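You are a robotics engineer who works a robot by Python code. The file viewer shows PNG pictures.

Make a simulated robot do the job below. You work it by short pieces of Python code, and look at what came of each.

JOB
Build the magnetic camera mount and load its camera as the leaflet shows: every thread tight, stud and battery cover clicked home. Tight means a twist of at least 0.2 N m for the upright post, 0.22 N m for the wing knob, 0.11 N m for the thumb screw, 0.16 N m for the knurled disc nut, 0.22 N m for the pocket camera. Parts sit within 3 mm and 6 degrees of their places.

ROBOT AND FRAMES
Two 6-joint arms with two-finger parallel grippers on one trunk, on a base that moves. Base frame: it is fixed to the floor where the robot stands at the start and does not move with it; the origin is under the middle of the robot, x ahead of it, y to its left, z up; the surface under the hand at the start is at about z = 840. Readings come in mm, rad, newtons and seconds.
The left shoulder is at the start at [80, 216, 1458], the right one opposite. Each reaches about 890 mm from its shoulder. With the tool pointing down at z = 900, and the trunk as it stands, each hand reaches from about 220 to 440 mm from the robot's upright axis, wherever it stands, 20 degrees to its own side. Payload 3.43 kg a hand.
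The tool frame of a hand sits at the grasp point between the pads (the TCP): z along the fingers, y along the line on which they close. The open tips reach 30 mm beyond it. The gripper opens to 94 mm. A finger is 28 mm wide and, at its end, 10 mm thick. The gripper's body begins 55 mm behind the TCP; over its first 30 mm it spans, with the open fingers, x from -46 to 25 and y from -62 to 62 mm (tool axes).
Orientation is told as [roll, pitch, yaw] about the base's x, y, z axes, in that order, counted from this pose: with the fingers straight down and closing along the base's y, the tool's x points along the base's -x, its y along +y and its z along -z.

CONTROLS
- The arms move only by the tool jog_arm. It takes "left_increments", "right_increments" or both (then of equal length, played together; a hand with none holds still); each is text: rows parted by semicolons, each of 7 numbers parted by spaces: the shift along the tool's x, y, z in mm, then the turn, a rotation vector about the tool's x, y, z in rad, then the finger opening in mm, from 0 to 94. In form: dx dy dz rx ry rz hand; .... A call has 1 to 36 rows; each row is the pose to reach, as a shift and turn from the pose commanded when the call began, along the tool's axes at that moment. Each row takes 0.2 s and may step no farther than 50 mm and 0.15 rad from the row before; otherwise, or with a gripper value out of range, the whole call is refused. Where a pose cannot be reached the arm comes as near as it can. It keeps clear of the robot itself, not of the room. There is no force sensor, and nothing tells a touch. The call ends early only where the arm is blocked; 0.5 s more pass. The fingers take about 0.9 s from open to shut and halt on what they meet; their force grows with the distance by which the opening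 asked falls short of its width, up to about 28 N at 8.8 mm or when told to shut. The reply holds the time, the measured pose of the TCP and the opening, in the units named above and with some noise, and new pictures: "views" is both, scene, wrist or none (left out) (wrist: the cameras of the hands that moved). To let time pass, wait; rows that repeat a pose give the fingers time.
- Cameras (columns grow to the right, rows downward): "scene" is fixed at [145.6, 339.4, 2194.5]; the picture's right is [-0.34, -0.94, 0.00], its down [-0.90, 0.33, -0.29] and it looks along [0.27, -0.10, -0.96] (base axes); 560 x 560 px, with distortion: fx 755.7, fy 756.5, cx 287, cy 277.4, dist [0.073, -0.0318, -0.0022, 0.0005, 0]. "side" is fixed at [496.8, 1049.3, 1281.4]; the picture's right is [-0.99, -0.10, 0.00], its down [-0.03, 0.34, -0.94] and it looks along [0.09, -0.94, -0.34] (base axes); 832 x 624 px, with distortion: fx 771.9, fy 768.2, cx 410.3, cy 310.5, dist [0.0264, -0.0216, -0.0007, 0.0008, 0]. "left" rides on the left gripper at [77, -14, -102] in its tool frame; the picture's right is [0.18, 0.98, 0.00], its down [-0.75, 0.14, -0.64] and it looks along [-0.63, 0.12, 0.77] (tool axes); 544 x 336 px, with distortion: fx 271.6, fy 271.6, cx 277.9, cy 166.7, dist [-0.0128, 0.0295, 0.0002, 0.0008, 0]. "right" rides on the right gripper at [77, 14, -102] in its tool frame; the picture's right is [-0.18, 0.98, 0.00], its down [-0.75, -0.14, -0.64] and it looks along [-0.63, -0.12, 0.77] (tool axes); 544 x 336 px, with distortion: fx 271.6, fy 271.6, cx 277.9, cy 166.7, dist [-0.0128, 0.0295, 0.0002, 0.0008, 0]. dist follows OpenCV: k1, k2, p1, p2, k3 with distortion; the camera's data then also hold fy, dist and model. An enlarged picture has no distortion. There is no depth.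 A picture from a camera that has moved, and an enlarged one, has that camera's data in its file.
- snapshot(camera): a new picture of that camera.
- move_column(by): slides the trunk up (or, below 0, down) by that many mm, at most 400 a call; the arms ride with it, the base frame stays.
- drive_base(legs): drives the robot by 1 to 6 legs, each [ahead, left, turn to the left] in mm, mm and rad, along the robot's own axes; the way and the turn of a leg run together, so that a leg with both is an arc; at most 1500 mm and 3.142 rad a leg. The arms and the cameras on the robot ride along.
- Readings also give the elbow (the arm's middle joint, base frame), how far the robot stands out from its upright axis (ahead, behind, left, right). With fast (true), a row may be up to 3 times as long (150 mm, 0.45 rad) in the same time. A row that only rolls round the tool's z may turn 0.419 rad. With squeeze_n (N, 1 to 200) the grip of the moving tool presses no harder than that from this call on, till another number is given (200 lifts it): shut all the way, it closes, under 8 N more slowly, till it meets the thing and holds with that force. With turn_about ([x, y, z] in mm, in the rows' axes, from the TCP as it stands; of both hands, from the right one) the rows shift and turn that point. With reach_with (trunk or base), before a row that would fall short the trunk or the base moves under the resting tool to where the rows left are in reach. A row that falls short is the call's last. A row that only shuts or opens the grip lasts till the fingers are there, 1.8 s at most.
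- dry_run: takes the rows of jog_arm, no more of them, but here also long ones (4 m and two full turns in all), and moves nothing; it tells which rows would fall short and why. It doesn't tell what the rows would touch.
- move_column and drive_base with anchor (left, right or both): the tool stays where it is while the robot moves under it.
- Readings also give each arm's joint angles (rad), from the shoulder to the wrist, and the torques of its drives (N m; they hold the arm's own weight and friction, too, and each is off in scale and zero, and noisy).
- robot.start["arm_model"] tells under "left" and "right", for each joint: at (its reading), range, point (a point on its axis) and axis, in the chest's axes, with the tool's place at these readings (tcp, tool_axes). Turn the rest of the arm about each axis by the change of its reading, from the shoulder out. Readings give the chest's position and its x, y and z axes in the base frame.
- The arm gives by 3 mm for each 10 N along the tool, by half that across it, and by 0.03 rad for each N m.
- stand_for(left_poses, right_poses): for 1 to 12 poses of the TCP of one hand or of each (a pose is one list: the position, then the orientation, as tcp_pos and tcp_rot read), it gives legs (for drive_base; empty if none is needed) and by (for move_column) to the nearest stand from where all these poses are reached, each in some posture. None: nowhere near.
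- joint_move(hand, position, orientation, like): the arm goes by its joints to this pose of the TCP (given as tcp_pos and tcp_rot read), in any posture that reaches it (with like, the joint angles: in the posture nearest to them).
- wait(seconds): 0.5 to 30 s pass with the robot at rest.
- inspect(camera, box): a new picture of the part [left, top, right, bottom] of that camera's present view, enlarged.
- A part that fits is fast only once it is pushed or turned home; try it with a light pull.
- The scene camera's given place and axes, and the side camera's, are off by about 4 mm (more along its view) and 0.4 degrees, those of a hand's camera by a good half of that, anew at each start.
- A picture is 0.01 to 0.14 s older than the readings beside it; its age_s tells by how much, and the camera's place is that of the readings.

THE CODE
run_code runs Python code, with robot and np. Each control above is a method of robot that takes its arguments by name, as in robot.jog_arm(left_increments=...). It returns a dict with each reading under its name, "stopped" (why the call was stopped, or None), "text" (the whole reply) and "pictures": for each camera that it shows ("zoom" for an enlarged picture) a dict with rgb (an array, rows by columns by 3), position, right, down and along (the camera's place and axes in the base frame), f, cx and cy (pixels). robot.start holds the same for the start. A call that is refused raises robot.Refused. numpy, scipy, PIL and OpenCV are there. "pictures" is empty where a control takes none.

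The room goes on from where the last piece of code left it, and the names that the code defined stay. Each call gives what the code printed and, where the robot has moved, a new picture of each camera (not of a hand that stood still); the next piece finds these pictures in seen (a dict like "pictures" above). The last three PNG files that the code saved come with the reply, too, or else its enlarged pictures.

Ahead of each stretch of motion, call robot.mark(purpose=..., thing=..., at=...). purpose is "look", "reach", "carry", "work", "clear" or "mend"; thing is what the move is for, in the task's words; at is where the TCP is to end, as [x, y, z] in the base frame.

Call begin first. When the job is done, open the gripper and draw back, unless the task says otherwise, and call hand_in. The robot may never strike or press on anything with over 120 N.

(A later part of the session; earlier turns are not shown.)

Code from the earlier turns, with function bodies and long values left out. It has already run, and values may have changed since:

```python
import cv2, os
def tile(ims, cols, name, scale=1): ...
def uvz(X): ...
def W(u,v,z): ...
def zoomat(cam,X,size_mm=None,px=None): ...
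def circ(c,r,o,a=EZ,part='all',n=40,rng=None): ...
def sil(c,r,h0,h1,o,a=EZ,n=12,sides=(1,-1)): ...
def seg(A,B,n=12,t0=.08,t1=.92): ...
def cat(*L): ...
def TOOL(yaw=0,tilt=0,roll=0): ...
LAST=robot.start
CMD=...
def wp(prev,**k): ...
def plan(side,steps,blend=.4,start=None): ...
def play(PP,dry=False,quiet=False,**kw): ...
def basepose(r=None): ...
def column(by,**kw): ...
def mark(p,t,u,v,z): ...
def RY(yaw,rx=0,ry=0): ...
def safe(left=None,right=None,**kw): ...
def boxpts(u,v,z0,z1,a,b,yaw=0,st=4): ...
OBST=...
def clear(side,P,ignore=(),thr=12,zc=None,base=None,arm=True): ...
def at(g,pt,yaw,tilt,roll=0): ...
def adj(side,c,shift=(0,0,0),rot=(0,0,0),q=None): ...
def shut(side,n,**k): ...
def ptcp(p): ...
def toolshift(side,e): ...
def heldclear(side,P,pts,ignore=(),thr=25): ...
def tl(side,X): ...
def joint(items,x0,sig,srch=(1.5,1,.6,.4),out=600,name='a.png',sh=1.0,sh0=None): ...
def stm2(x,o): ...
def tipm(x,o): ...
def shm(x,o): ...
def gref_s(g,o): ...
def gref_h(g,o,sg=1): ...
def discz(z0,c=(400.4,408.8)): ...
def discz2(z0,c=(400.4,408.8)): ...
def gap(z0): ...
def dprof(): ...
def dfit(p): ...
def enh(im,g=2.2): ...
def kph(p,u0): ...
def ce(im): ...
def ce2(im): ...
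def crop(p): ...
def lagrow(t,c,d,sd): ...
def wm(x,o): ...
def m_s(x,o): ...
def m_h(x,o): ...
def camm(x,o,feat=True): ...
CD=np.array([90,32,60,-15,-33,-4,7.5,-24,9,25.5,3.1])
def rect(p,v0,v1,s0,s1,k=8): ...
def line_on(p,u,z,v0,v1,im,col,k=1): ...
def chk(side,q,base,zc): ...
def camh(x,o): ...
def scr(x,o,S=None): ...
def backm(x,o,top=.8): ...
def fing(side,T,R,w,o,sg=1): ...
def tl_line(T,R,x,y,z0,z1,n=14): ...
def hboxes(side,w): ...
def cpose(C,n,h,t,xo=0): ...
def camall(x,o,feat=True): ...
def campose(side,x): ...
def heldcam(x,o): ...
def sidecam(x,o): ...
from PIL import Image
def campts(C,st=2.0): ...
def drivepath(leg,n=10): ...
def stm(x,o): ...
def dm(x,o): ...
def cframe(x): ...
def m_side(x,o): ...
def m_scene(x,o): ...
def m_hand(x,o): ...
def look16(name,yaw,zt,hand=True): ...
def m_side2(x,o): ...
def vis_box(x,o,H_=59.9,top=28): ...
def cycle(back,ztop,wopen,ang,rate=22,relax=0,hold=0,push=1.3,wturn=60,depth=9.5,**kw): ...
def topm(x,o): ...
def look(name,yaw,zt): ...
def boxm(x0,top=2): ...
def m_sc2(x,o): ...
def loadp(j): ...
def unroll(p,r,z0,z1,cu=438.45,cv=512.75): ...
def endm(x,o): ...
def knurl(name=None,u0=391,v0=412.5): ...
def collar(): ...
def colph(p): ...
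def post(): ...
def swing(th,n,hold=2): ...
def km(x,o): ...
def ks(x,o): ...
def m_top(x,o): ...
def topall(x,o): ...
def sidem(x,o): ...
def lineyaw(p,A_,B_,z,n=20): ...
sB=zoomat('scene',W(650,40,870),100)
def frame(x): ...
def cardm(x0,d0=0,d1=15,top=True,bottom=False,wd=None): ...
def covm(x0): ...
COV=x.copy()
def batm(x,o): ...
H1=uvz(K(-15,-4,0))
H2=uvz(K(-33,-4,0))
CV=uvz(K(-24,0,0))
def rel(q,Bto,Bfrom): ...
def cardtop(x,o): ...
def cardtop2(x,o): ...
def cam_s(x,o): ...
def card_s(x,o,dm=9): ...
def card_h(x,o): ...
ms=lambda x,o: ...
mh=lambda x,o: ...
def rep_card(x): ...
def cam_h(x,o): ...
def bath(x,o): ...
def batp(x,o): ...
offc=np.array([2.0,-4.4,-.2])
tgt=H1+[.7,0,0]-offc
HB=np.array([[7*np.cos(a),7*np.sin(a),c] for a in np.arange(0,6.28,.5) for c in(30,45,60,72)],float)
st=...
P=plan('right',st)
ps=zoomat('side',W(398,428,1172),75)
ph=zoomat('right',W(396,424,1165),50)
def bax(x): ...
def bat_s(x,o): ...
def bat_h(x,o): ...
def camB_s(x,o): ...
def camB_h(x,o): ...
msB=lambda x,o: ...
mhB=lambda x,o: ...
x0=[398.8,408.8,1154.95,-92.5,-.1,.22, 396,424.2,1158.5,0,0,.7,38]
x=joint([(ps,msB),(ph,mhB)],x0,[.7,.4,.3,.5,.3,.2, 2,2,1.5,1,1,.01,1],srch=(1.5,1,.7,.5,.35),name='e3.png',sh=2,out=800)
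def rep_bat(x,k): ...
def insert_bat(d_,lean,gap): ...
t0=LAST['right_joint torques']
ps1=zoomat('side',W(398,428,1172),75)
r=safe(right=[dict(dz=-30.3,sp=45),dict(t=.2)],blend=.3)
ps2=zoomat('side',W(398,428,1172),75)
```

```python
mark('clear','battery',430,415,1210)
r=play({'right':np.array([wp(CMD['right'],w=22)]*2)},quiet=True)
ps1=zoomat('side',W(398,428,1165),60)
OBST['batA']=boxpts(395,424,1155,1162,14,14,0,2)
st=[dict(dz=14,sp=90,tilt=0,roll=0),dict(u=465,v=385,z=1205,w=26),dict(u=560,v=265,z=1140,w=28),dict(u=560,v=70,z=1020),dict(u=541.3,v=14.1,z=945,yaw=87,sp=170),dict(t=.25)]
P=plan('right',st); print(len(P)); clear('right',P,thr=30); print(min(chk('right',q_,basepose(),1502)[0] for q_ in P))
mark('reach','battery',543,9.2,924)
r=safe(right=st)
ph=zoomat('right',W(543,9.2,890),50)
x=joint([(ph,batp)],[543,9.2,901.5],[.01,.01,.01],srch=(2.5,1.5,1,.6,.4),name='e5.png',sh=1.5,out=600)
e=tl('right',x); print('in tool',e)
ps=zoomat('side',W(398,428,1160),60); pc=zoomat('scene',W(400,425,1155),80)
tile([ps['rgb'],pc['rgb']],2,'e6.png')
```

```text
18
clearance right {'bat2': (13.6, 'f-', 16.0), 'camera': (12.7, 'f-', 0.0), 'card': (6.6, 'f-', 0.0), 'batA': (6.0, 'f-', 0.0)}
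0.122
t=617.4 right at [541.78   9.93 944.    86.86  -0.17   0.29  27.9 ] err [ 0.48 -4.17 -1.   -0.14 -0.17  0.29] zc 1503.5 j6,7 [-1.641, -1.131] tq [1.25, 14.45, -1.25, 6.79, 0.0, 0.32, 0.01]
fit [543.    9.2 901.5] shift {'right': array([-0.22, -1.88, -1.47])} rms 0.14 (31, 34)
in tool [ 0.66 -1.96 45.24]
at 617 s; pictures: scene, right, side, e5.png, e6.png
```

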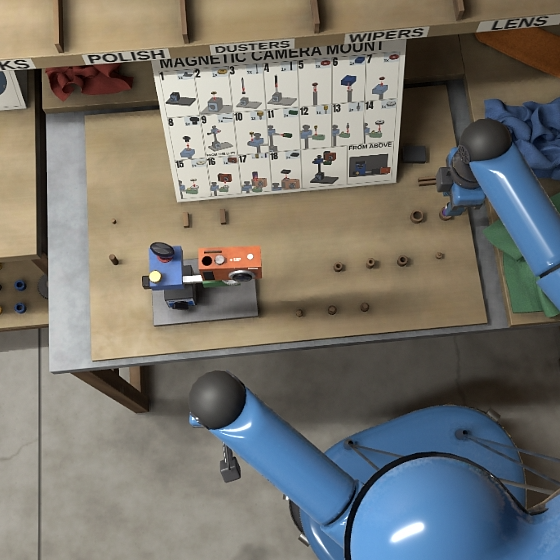

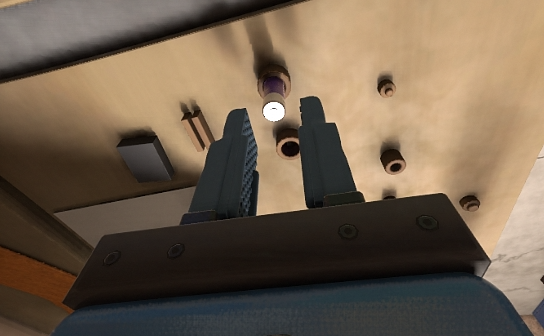

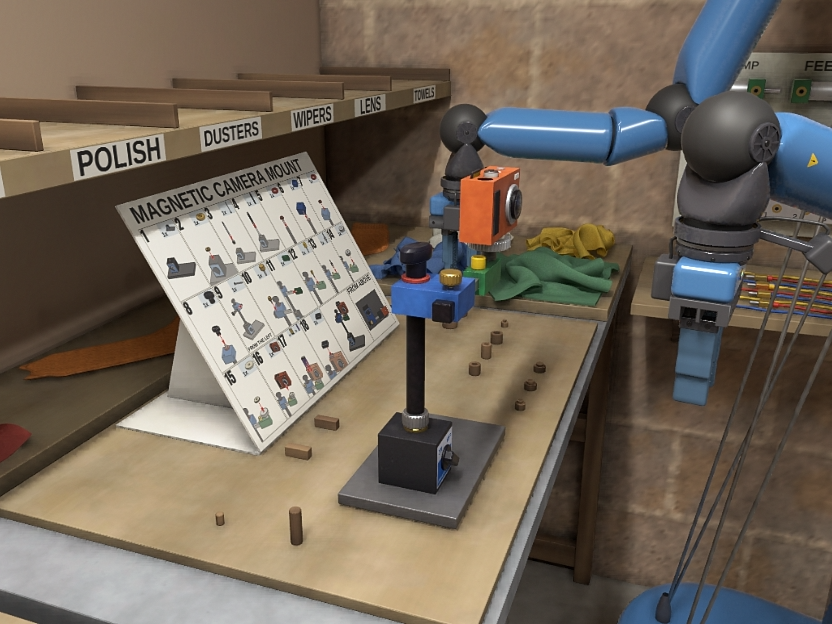

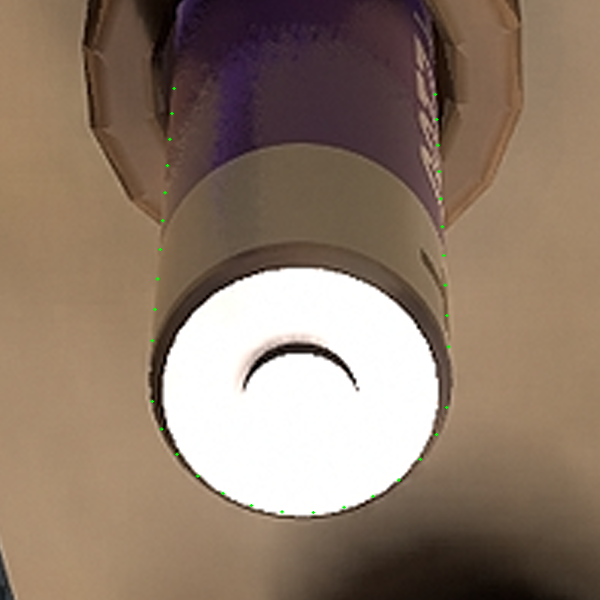

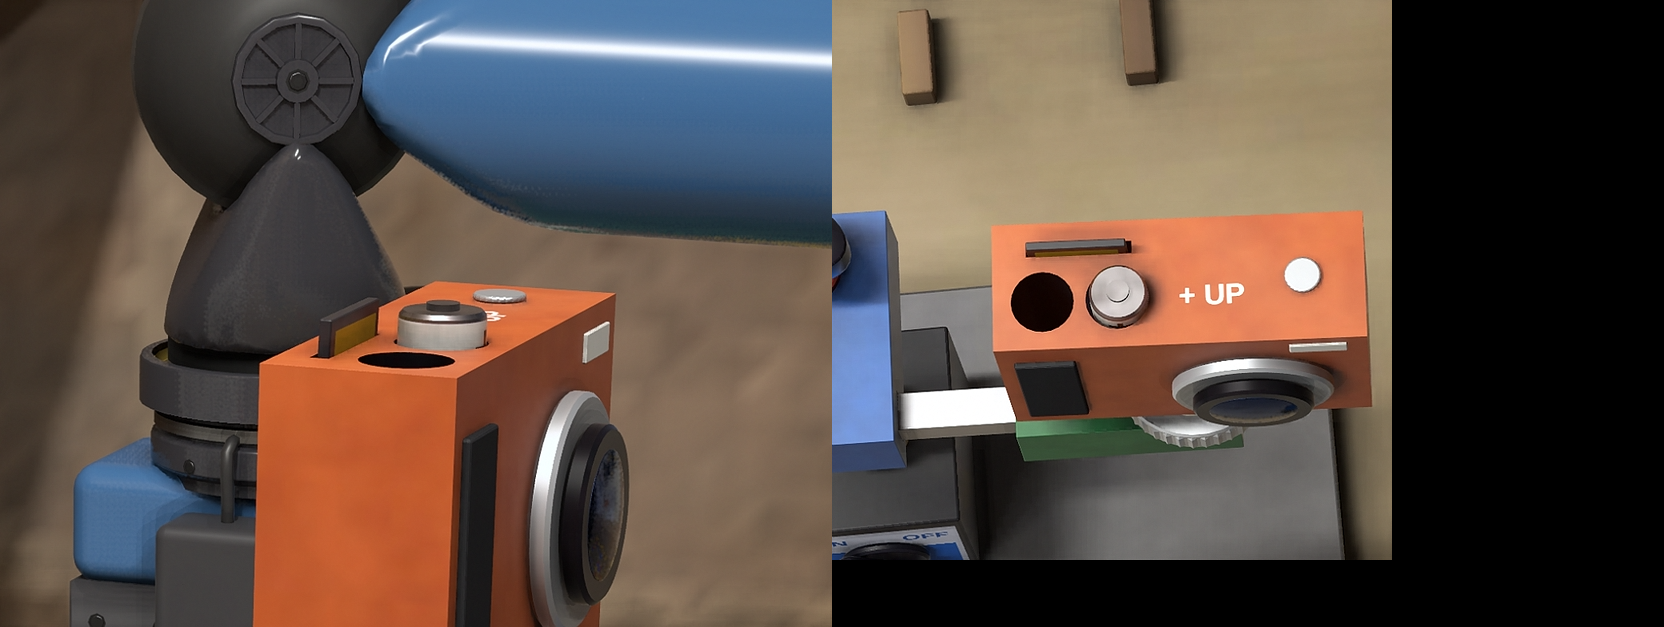

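```python
ts=toolshift('right',[1.8,-1.9,0]); ts['dz']=-10
r=safe(right=[dict(**ts,sp=80),dict(z=924,w=24,sp=70),dict(t=.15)],blend=.3,quiet=True)
r=shut('right',20); assert 11.5<r['right_width']<14.5
del OBST['bat2']; OBST['hold2']=boxpts(543,9.2,852,868,25,25,0,4)
st=[dict(dz=22,sp=70),dict(z=985,sp=160),dict(u=570,v=130,z=1075,sp=220),dict(u=555,v=310,z=1195),dict(u=460,v=415,z=1242),dict(u=393.9,v=447.9,z=1241,sp=140),dict(z=1230.5,sp=45),dict(t=.3)]
P=plan('right',st); clear('right',P,thr=25); heldclear('right',P+np.r_[offc,0,0,0,0],HB,thr=20); print(min(chk('right',q_,basepose(),1502)[0] for q_ in P),max(chk('right',q_,basepose(),1502)[1] for q_ in P))
mark('carry','battery',H2[0],H2[1],1192)
r=safe(right=st)
ps=zoomat('side',W(398,436,1172),75); ph=zoomat('right',W(396,442,1165),50)
Image.fromarray(ps['rgb']).save('e7.png'); Image.fromarray(cv2.resize(ph['rgb'],None,fx=2,fy=2,interpolation=cv2.INTER_CUBIC)).save('e8.png')
```

```text
t=620.0 right at [544.04   6.79 923.5   86.91  -0.11   0.34  12.8 ] err [ 0.94 -5.41 -0.5  -0.09 -0.11  0.34] zc 1503.5 j6,7 [-1.573, -1.136] tq [0.7, 14.06, -1.21, 7.28, 0.01, 0.26, 0.08]
clearance right {}
held {'table': (5.3, np.float64(0.0)), 'camera': (3.4, np.float64(20.0)), 'card': (3.9, np.float64(17.7)), 'batA': (4.3, np.float64(17.7)), 'hold2': (0.7, np.float64(0.0))}
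0.078 672
t=624.5 right at [ 396.18  443.14 1231.8    86.8    -0.17    0.06   12.8 ] err [ 2.28 -4.76  1.3  -0.2  -0.17  0.06] zc 1503.5 j6,7 [-1.808, -0.375] tq [1.15, 24.97, -1.27, 7.27, 0.07, 0.15, 0.02]
at 625 s; pictures: scene, right, side, e7.png, e8.png
```

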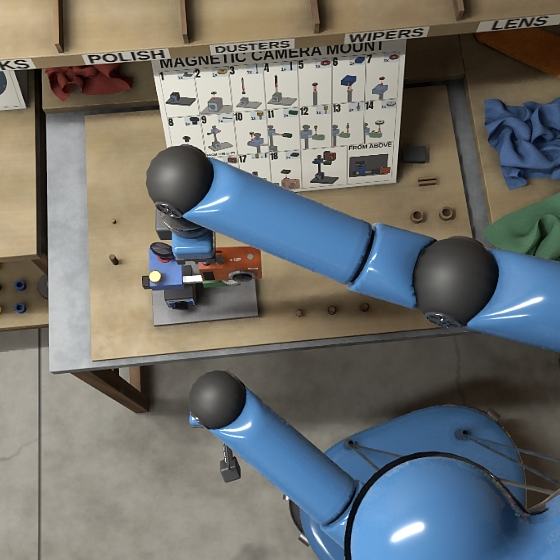

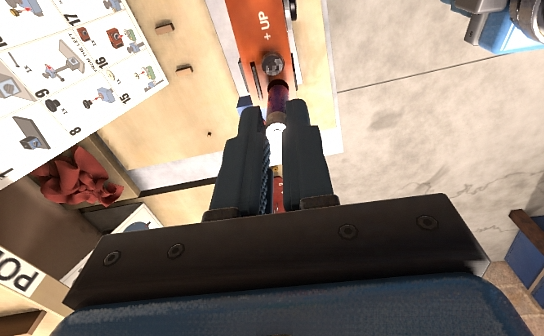

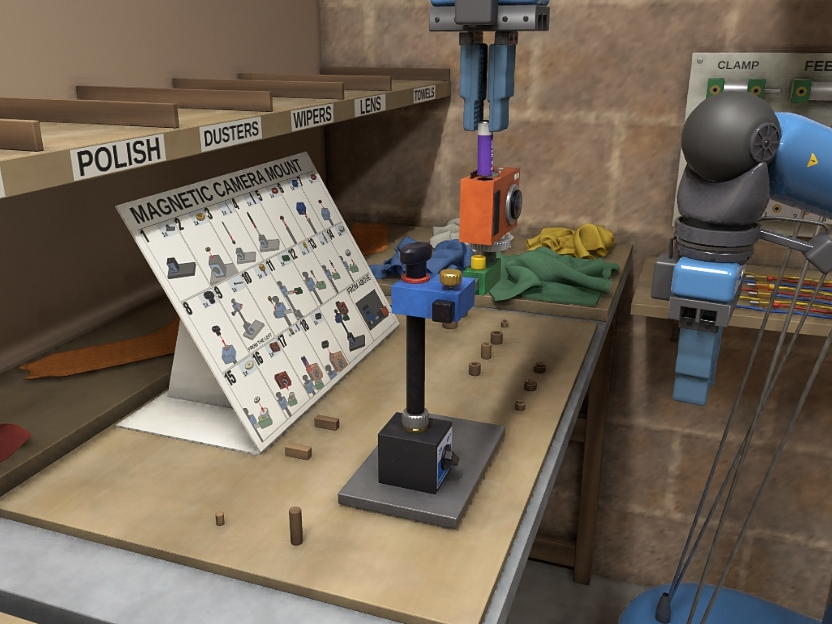

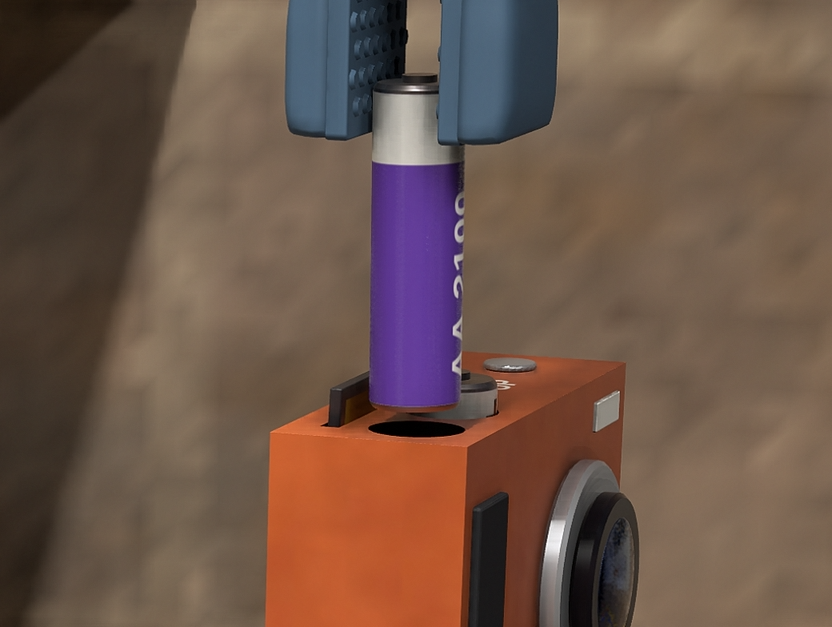

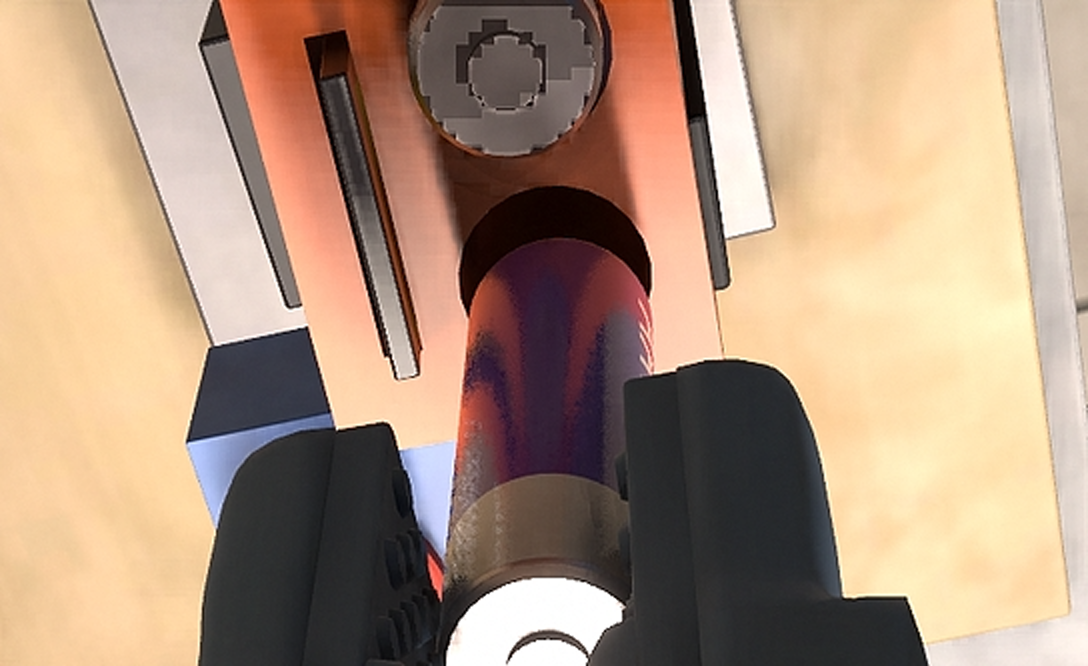

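```python
def camC_s(x,o):
    K,R,c=frame(x); g=CD
    return cat(seg(K(-45,16,0),K(-25,16,0),5),seg(K(45,10,0),K(45,-16,0),7),seg(K(-45,16,0),K(-45,16,25),8),seg(K(-45,-16,0),K(-45,-16,25),8),seg(K(45,-16,0),K(45,-16,15),4),circ(K(g[4],g[5],0),g[6],o,R[:,2],n=20))
def camC_h(x,o):
    K,R,c=frame(x); g=CD; s0=lambda a,b: K(g[7]+a*g[9]/2,g[8]+b*g[10]/2,0)
    return cat(seg(K(-40,16,0),K(-10,16,0),10),seg(K(-38,-16,0),K(-10,-16,0),10),circ(K(g[4],g[5],0),g[6],o,R[:,2],n=20,rng=(-90,90)),seg(s0(1,-1),s0(1,1),3,.25,.75),seg(K(-45,11,0),K(-45,7,0),4))
msC=lambda x,o: cat(camC_s(x[:6],o),bat_s(x[6:],o)); mhC=lambda x,o: cat(camC_h(x[:6],o),bat_h(x[6:],o))
x0=[398.13,408.8,1154.95,-92.9,0,.22, 395.8,442.6,1158,0.8,0,.7,37.2]
x=joint([(ps,msC),(ph,mhC)],x0,[.4,.3,.3,.4,.3,.2, 2,2,1.5,1.5,1.5,.01,.3],srch=(1.5,1,.7,.5,.35),name='e9.png',sh=2,out=800)
d_=rep_bat(x,4); XB=x.copy()
```

```text
fit [ 398.11  408.75 1154.93  -92.92    0.04    0.23  395.73  443.71 1159.06    1.56   -1.44    0.7    37.15] shift {'right': array([-0.63,  0.05,  0.57])} rms 0.06 (175, 189)
hole [ 395.8   441.92 1155.06] bottom [ 395.73  443.71 1159.06] diff [ 0.06 -1.8  -4.  ] lean [ 1.56 -1.44] cam lean [-0.05 -0.23] in tool [-1.21  0.87 71.71]
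at 625 s; pictures: e9.png
```

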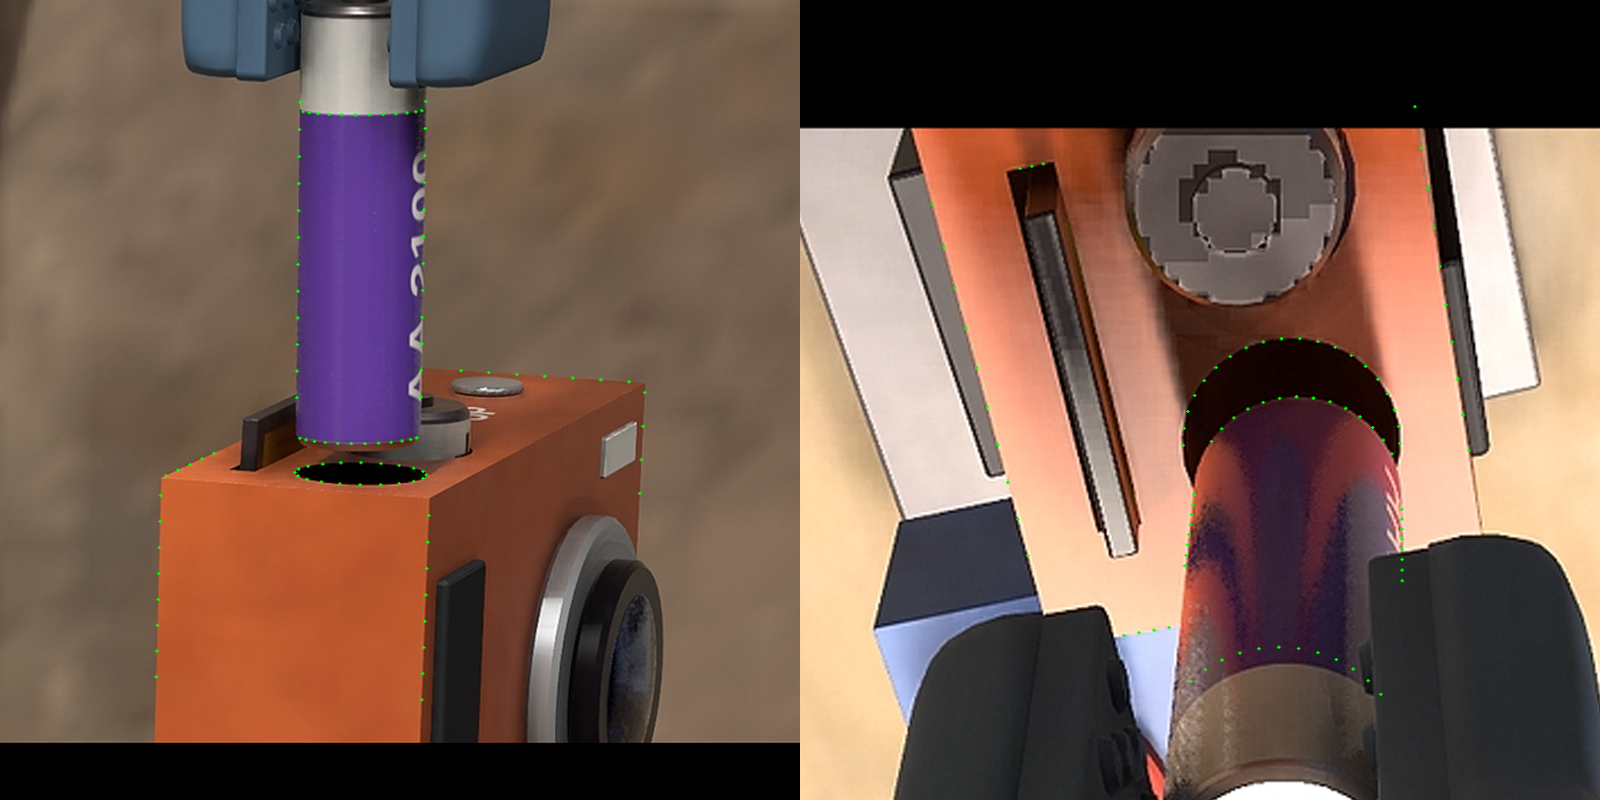

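```python
x0=XB.copy(); x0[10]=.1; x0[9]=1.2
x=joint([(ps,msC),(ph,mhC)],x0,[.2,.2,.2,.3,.2,.2, 1,1,1,1,1,.01,.2],srch=(.8,.6,.45,.35),name='f1.png',sh=1,out=800,sh0={'right':[-.63,.05,.57]})
d_=rep_bat(x,4); XB=x.copy()
```

```text
fit [ 398.11  408.75 1154.93  -92.93    0.04    0.23  395.76  443.57 1159.19    1.19    0.11    0.7    37.25] shift {'right': array([-0.64,  0.02,  0.66])} rms 0.05 (183, 189)
hole [ 395.8   441.91 1155.06] bottom [ 395.76  443.57 1159.19] diff [ 0.03 -1.65 -4.13] lean [1.19 0.11] cam lean [-0.05 -0.23] in tool [-1.03  0.84 71.48]
at 625 s; pictures: f1.png
```

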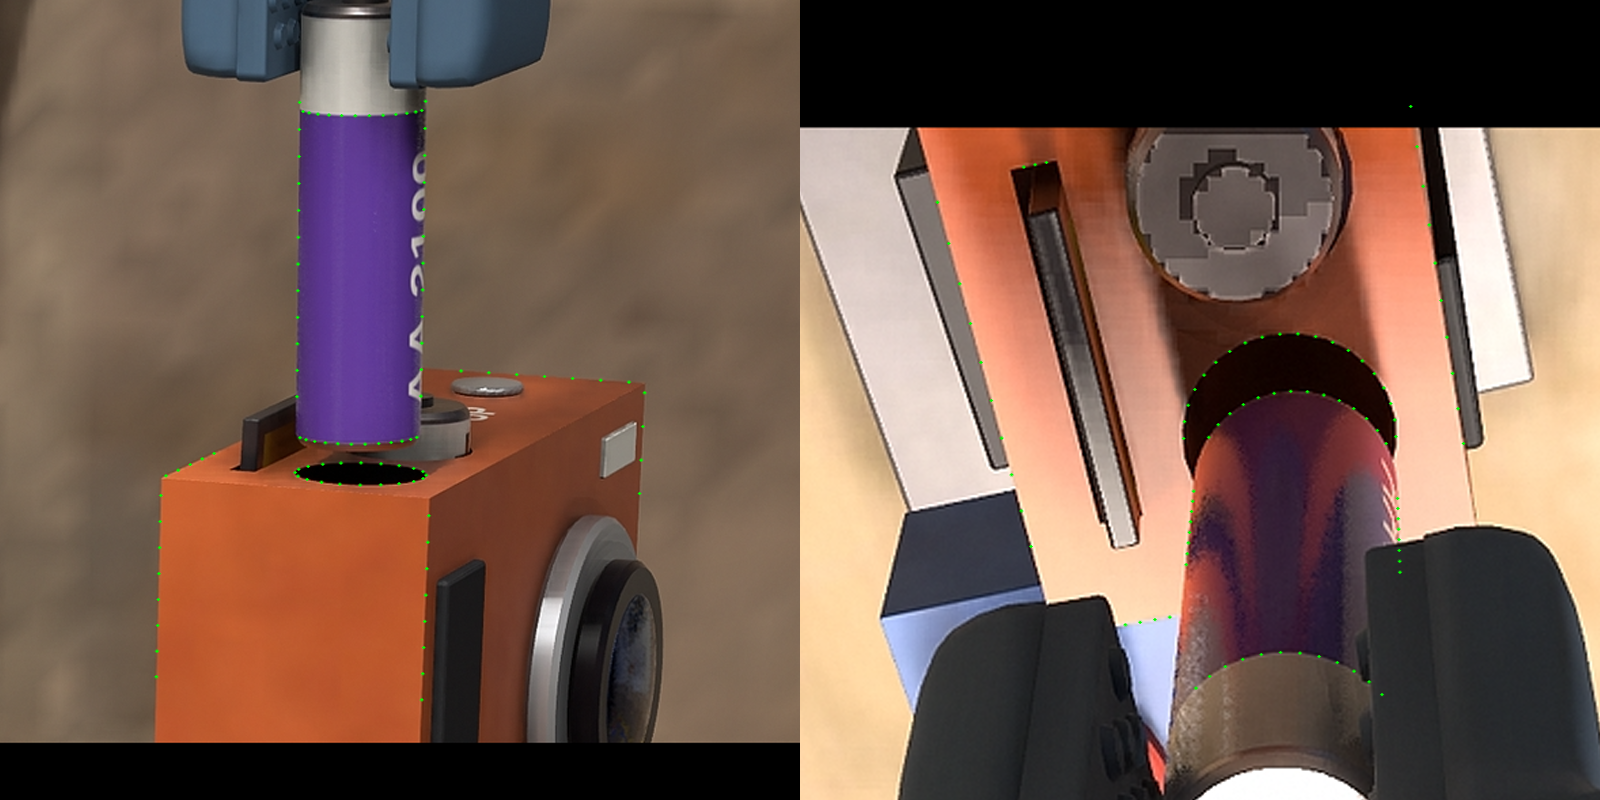

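```python
t0=LAST['right_joint torques']
r=insert_bat([0.0,-1.6],[1.2,.3],4.1)
ps1=zoomat('side',W(398,436,1172),75)
assert r['right_joint torques'][1]>t0[1]-1.6, 'load'
r=safe(right=[dict(dz=-30.0,sp=45),dict(t=.2)],blend=.3)
ps2=zoomat('side',W(398,436,1172),75)
tile([ps1['rgb'],ps2['rgb']],2,'f2.png')
```

```text
t=626.0 right at [ 393.92  440.28 1222.9    86.8     0.29   -0.8    12.8 ] err [ 1.52 -5.64  0.52 -0.2  -0.08  0.38] zc 1503.5 j6,7 [-1.815, -0.372] tq [1.07, 25.1, -1.13, 6.99, 0.08, 0.32, 0.04]
t=627.2 right at [ 394.72  440.39 1192.3    86.86    0.46   -0.92   12.8 ] err [ 2.32 -5.54 -0.08 -0.15  0.1   0.27] zc 1503.5 j6,7 [-1.742, -0.374] tq [1.38, 24.05, -1.16, 7.25, 0.05, 0.07, 0.03]
at 627 s; pictures: scene, right, side, f2.png
```

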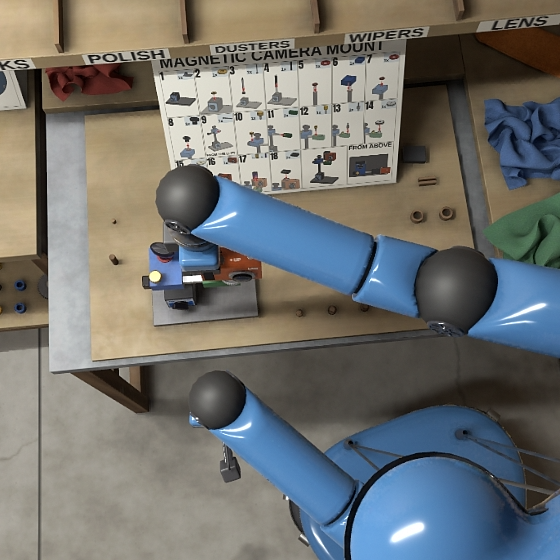

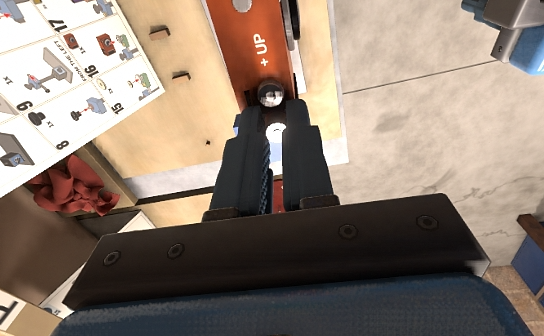

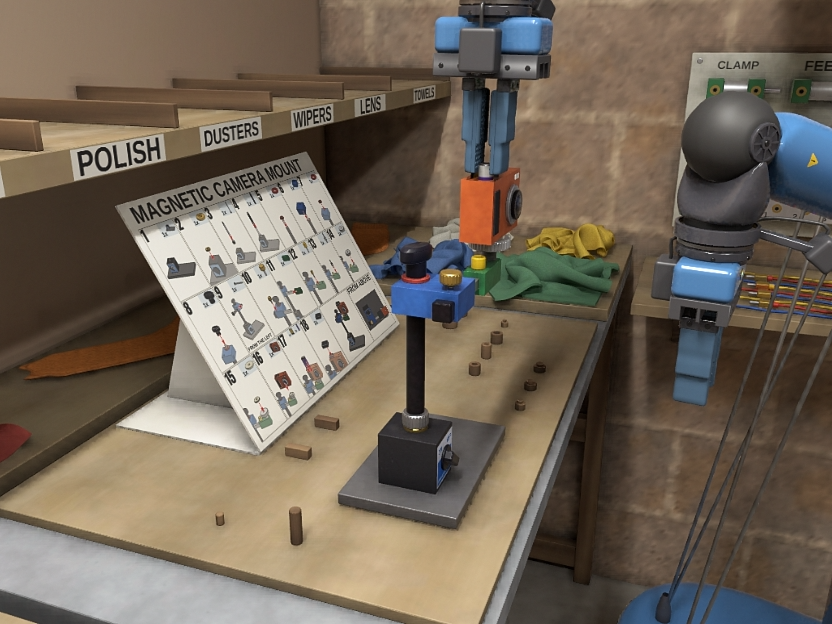

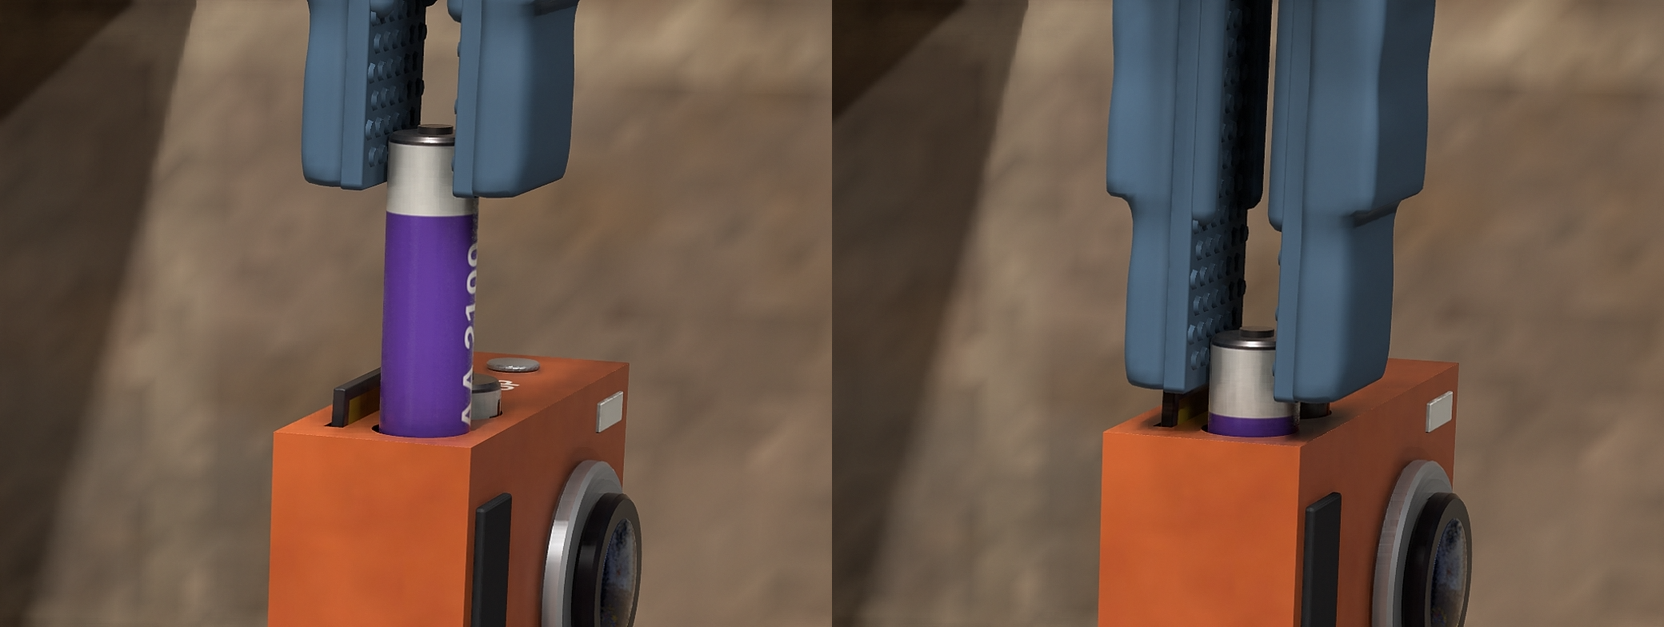

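```python
OBST['batB']=boxpts(395.8,442,1155,1162,14,14,0,2)
TL=12.
def covpose(c,yawc,zb):
    """hand pose over a cover with middle c, short side along yawc; the lowest finger corner at height zb"""
    a=np.radians(yawc); ey=np.array([-np.sin(a),np.cos(a)]); g=np.array(c[:2])-ey*12
    return at([g[0],g[1],zb],[14,0,30],yawc+90,TL)
offp=np.array([.5,-4.8,-.2])
g=covpose(COV[:2]-offp[:2],-6.2,854.4); print(g)
gq=np.array([g['u'],g['v'],g['z'],g['yaw'],g['tilt'],0,46])
B=basepose()
pl=covpose(CV[:2]-offc[:2],-2.9,1157.2); plq=np.array([pl['u'],pl['v'],pl['z'],pl['yaw'],pl['tilt'],0,32])
for zc in(1440,1425,1410):
    print(zc,chk('right',gq,B,zc),[chk('right',wp(plq,dz=d),B,zc) for d in(-6,0,10,20)])
clear('right',np.array([wp(gq,dz=100),wp(gq,dz=20)])+np.r_[offp,0,0,0,0],thr=40,zc=1460)
clear('right',np.array([wp(gq,dz=20),gq])+np.r_[offp,0,0,0,0],thr=40,zc=1423)
q0=wp(CMD['right'],w=22)
st=[dict(dz=14,sp=90,tilt=0,roll=0),dict(u=470,v=400,z=1205,w=34,tilt=4),dict(u=575,v=265,z=1140,w=46,tilt=10),dict(u=640,v=90,z=1040,tilt=TL,yaw=gq[3]),dict(u=gq[0]-3,v=gq[1],z=gq[2]+105,sp=160),dict(t=.1)]
P=plan('right',st,start=q0); print(len(P)); clear('right',P+np.r_[offp,0,0,0,0],thr=40); print([chk('right',q_,B,1502) for q_ in P])
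```

```text
{'u': np.float64(669.387678863157), 'v': np.float64(51.060291983144566), 'z': np.float64(886.6551916934628), 'yaw': 83.8, 'tilt': 12.0, 'roll': 0}
1440 (0.557, 672) [(0.135, 619), (0.123, 619), (0.105, 618), (0.087, 618)]
1425 (0.664, 664) [(0.107, 618), (0.096, 618), (0.078, 617), (0.06, 617)]
1410 (0.613, 657) [(0.079, 617), (0.069, 617), (0.052, 617), (0.035, 617)]
clearance right {'leaflet': (17.8, 'box', 1.0), 'shelf': (12.9, 'ball', 0.0), 'table': (22.4, 'f-', 1.0), 'cover': (12.9, 'f-', 1.0), 'cardholder': (19.2, 'f+', 1.0)}
clearance right {'leaflet': (16.6, 'box', 1.0), 'shelf': (31.9, 'ball', 0.0), 'table': (2.9, 'f+', 1.0), 'cover': (7.0, 'f-', 1.0), 'cardholder': (16.0, 'f+', 1.0)}
17
clearance right {'leaflet': (12.8, 'f-', 13.5), 'shelf': (15.9, 'ball', 16.0), 'camera': (11.4, 'f+', 0.0), 'card': (5.6, 'f-', 0.0), 'batA': (5.0, 'f-', 0.0), 'batB': (4.9, 'f-', 0.0)}
[(0.276, 672), (0.246, 668), (0.22, 662), (0.205, 653), (0.194, 642), (0.193, 632), (0.206, 624), (0.226, 620), (0.244, 615), (0.262, 610), (0.288, 608), (0.322, 610), (0.367, 615), (0.43, 626), (0.503, 639), (0.547, 647), (0.553, 648)]
at 627 s; pictures: none, as the robot has not moved
```

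```python
mark('clear','battery',430,425,1210)
r=play({'right':np.array([wp(CMD['right'],w=22)]*2)},quiet=True)
st=[dict(dz=14,sp=90,tilt=0,roll=0),dict(u=470,v=400,z=1205,w=34,tilt=4),dict(u=570,v=265,z=1140,w=46,tilt=10),dict(u=615,v=85,z=1035,tilt=TL,yaw=gq[3]),dict(u=gq[0]-16,v=gq[1],z=gq[2]+98,sp=160),dict(t=.1)]
P=plan('right',st); clear('right',P+np.r_[offp,0,0,0,0],thr=40)
mark('reach','battery cover',*(gq[:3]+offp))
r=safe(right=st,squeeze_n=200)
column(-70)
ph=zoomat('right',W(670.4,50.8,860),75)
ps=zoomat('side',W(398,428,1160),60); pc=zoomat('scene',W(400,425,1155),80)
tile([ps['rgb'],pc['rgb']],2,'f3.png'); PS17,PC17=ps,pc
Image.fromarray(cv2.resize(ph['rgb'],None,fx=2,fy=2,interpolation=cv2.INTER_CUBIC)).save('f4.png')
```

```text
clearance right {'leaflet': (21.4, 'f-', 13.5), 'shelf': (29.0, 'ball', 16.0), 'camera': (11.4, 'f+', 0.0), 'card': (5.6, 'f-', 0.0), 'batA': (5.1, 'f-', 0.0), 'batB': (5.0, 'f-', 0.0)}
t=632.4 right at [654.81  45.36 984.1   83.71  11.92   0.23  45.9 ] err [ 1.42 -5.7  -0.56 -0.09 -0.08  0.23] zc 1503.5 j6,7 [-1.47, -1.175] tq [1.22, 19.63, -1.24, 6.96, 0.18, 0.41, 0.05]
t=633.8 left at [190.15 438.84 927.3   -7.8    0.11  -0.06  35.7 ] err [ 3.95  0.06  2.3  -0.21  0.11 -0.06] zc 1434.1 j6,7 [-1.873, -0.93] tq [-0.32, 3.68, -0.81, 7.68, 0.03, 0.06, -0.04]
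t=633.8 right at [655.7   45.9  914.1   83.71  11.8    0.23  45.9 ] err [ 2.31 -5.16 -0.56 -0.09 -0.2   0.23] zc 1434.1 j6,7 [-1.466, -1.173] tq [1.55, 18.53, -1.18, 7.28, 0.31, 0.38, 0.02]
chest moved -69.40000000000009
at 634 s; pictures: scene, right, left, side, f3.png, f4.png
```

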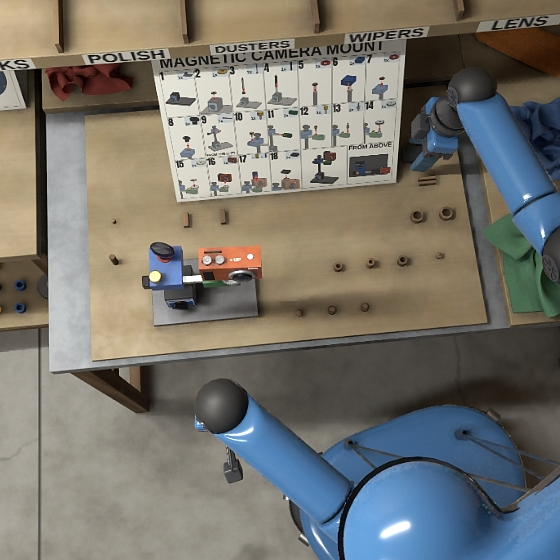

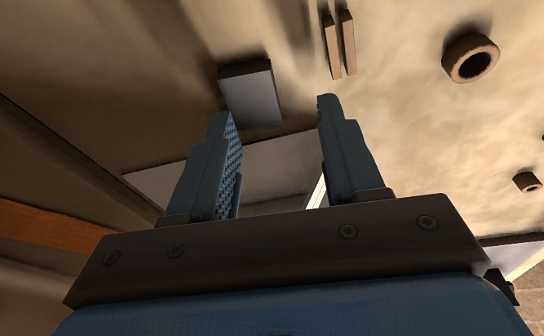

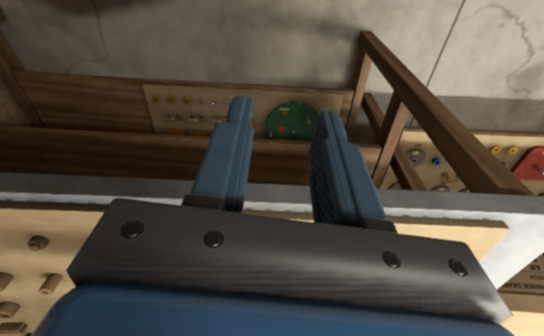

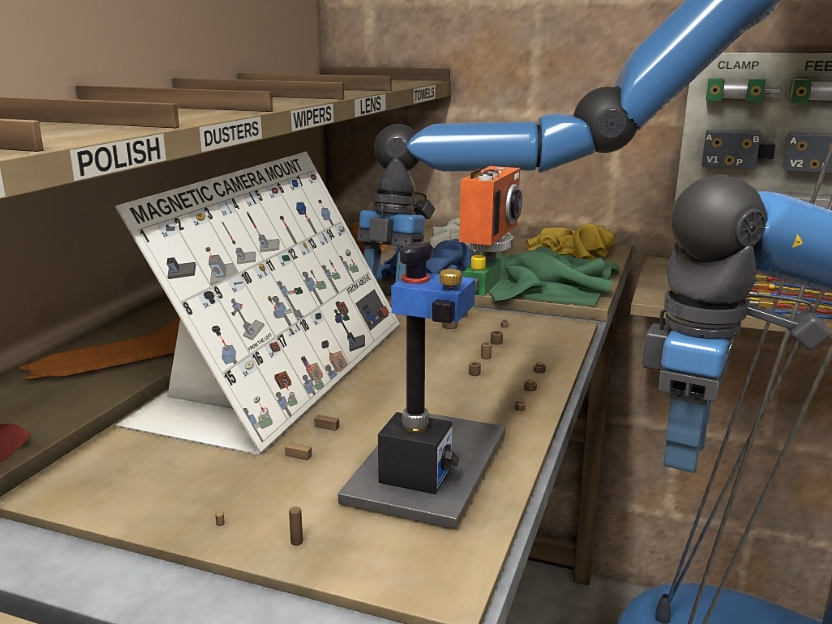

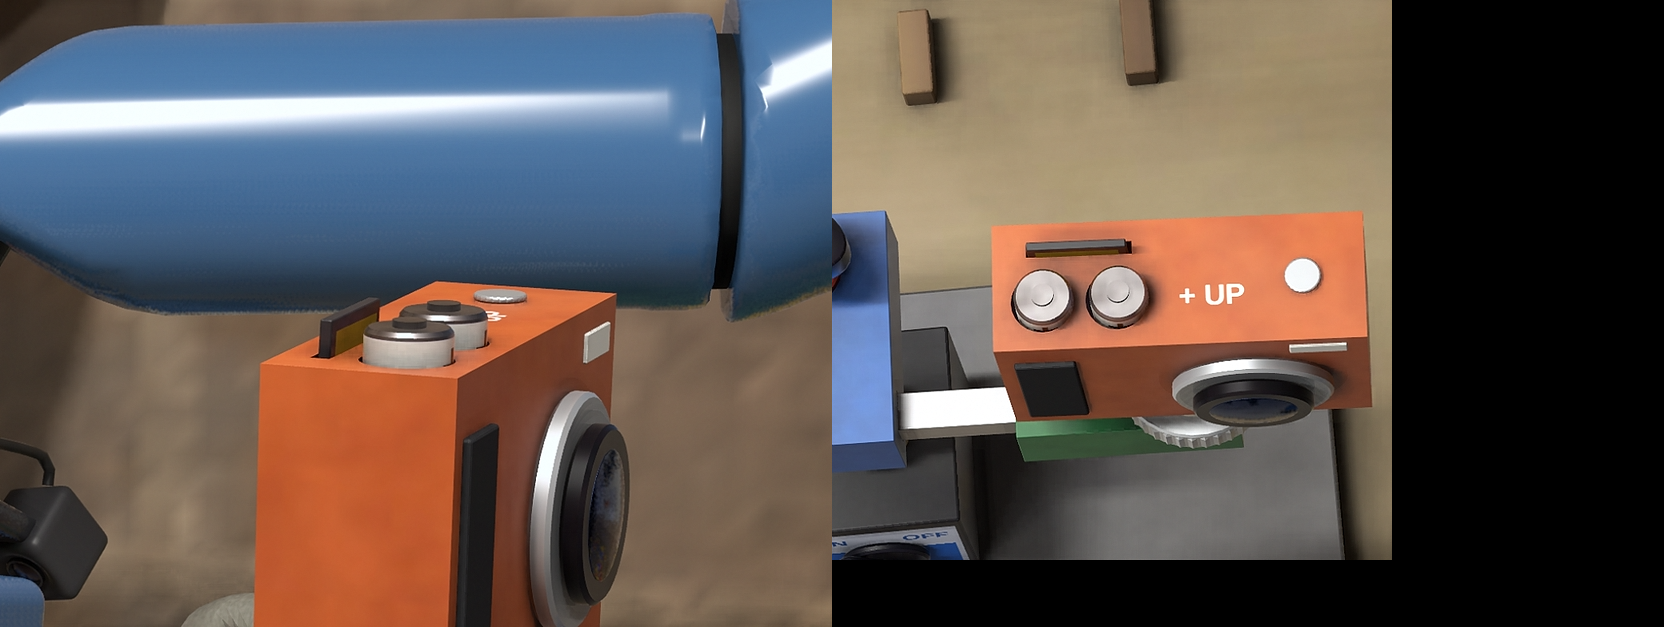

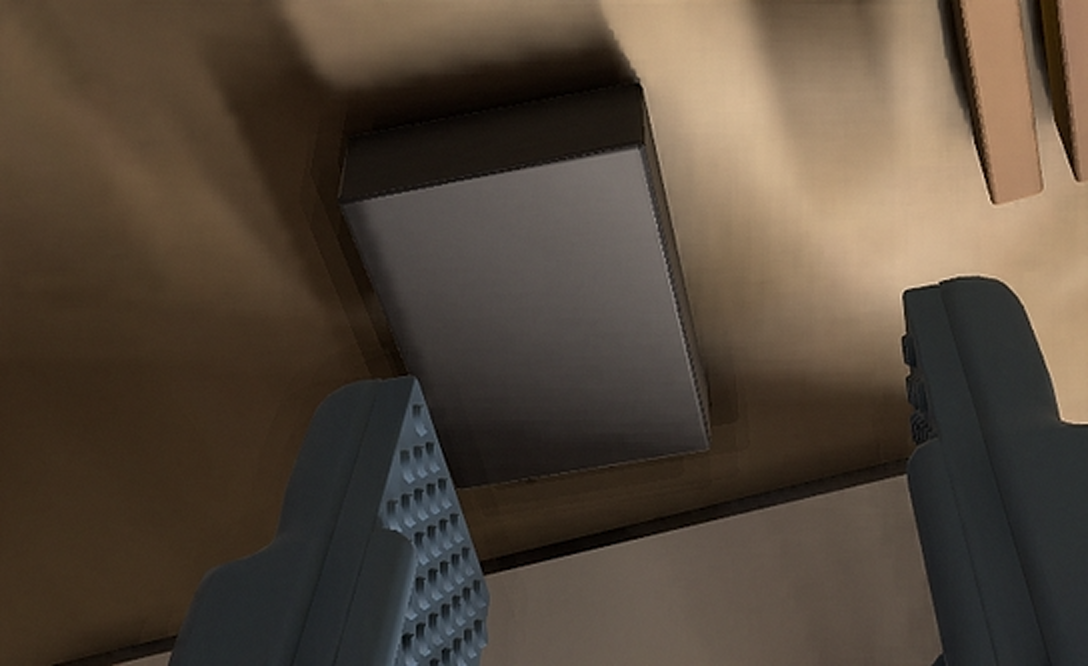

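```python
def cov_h(x,o):
    K,R,c=frame([*x[:4],0,0]); a=x[4]/2; b=x[5]/2; h=x[2]-852.2
    return cat(seg(K(a,-b,0),K(a,0,0),8),seg(K(-a,-b,h),K(-a,b,h),12),seg(K(-a,b,0),K(a-3,b,0),10),seg(K(-a,-b,0),K(a,-b,0),10),seg(K(-a,-b,h),K(a,-b,h),12),seg(K(-a,-b,0),K(-a,-b,h),4),seg(K(a,-b,0),K(a,-b,h),4))
x=joint([(ph,cov_h),(sB,covm(COV))],list(COV),[.5,.5,1,2,.4,.4],srch=(2.5,1.5,1,.6,.4),name='f5.png',sh=1.2,out=600); COV2=x.copy()
T_,Rt=ptcp(ph); e=tl('right',x); Rq=TOOL(*CMD['right'][3:6]); Xc=uvz(W(*CMD['right'][:3])+Rq@e); a=uvz((Rq@Rt.T@RY(x[3]))[:,0]); yawc=np.degrees(np.arctan2(a[1],a[0])); print('cover in commanded frame',Xc,yawc)
```

```text
fit [670.4   50.78 863.4   -6.29  31.75  41.56] shift {'right': array([-0.24, -1.98, -0.96])} rms 0.15 (112, 116)
cover in commanded frame [668.79  55.16 862.93] -6.289987441212139
at 634 s; pictures: f5.png
```

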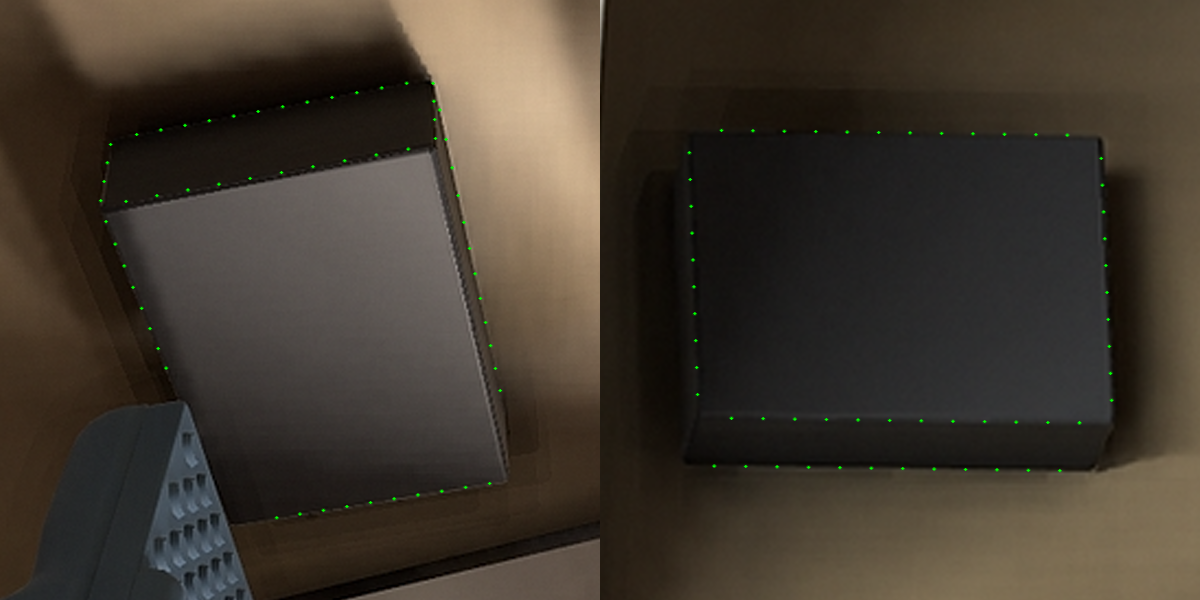

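```python
g=covpose(Xc[:2],-6.3,854.2); print(g)
st=[dict(u=g['u'],v=g['v'],z=g['z']+17,yaw=g['yaw'],sp=70),dict(z=g['z'],w=42,sp=55),dict(t=.15)]
P=plan('right',st,blend=.3); clear('right',P+np.r_[1.6,-4.4,.5,0,0,0,0],thr=20)
r=safe(right=st,blend=.3)
r=shut('right',200)
ph=zoomat('right',W(670.4,50.8,860),60)
Image.fromarray(cv2.resize(ph['rgb'],None,fx=2,fy=2,interpolation=cv2.INTER_CUBIC)).save('f6.png')
```

```text
{'u': np.float64(668.2890077565049), 'v': np.float64(50.648290744715965), 'z': np.float64(886.4551916934629), 'yaw': 83.7, 'tilt': 12.0, 'roll': 0}
clearance right {'leaflet': (16.6, 'box', 4.0), 'table': (3.4, 'f+', 5.0), 'cover': (5.0, 'f-', 5.0), 'cardholder': (15.9, 'f+', 0.5)}
t=635.1 right at [670.12  46.44 886.9   83.76  11.8    0.06  42.4 ] err [ 1.84 -4.21  0.44  0.06 -0.2   0.06] zc 1434.1 j6,7 [-1.292, -1.216] tq [1.18, 19.89, -1.24, 7.0, 0.28, 0.24, 0.05]
t=636.3 right at [670.57  45.94 885.1   83.76  11.8   -0.06  31.1 ] err [ 2.28 -4.71 -1.36  0.06 -0.2  -0.06] zc 1434.0 j6,7 [-1.29, -1.216] tq [0.84, 19.81, -1.26, 6.64, 0.27, 0.21, 0.06]
at 636 s; pictures: scene, right, side, f6.png
```

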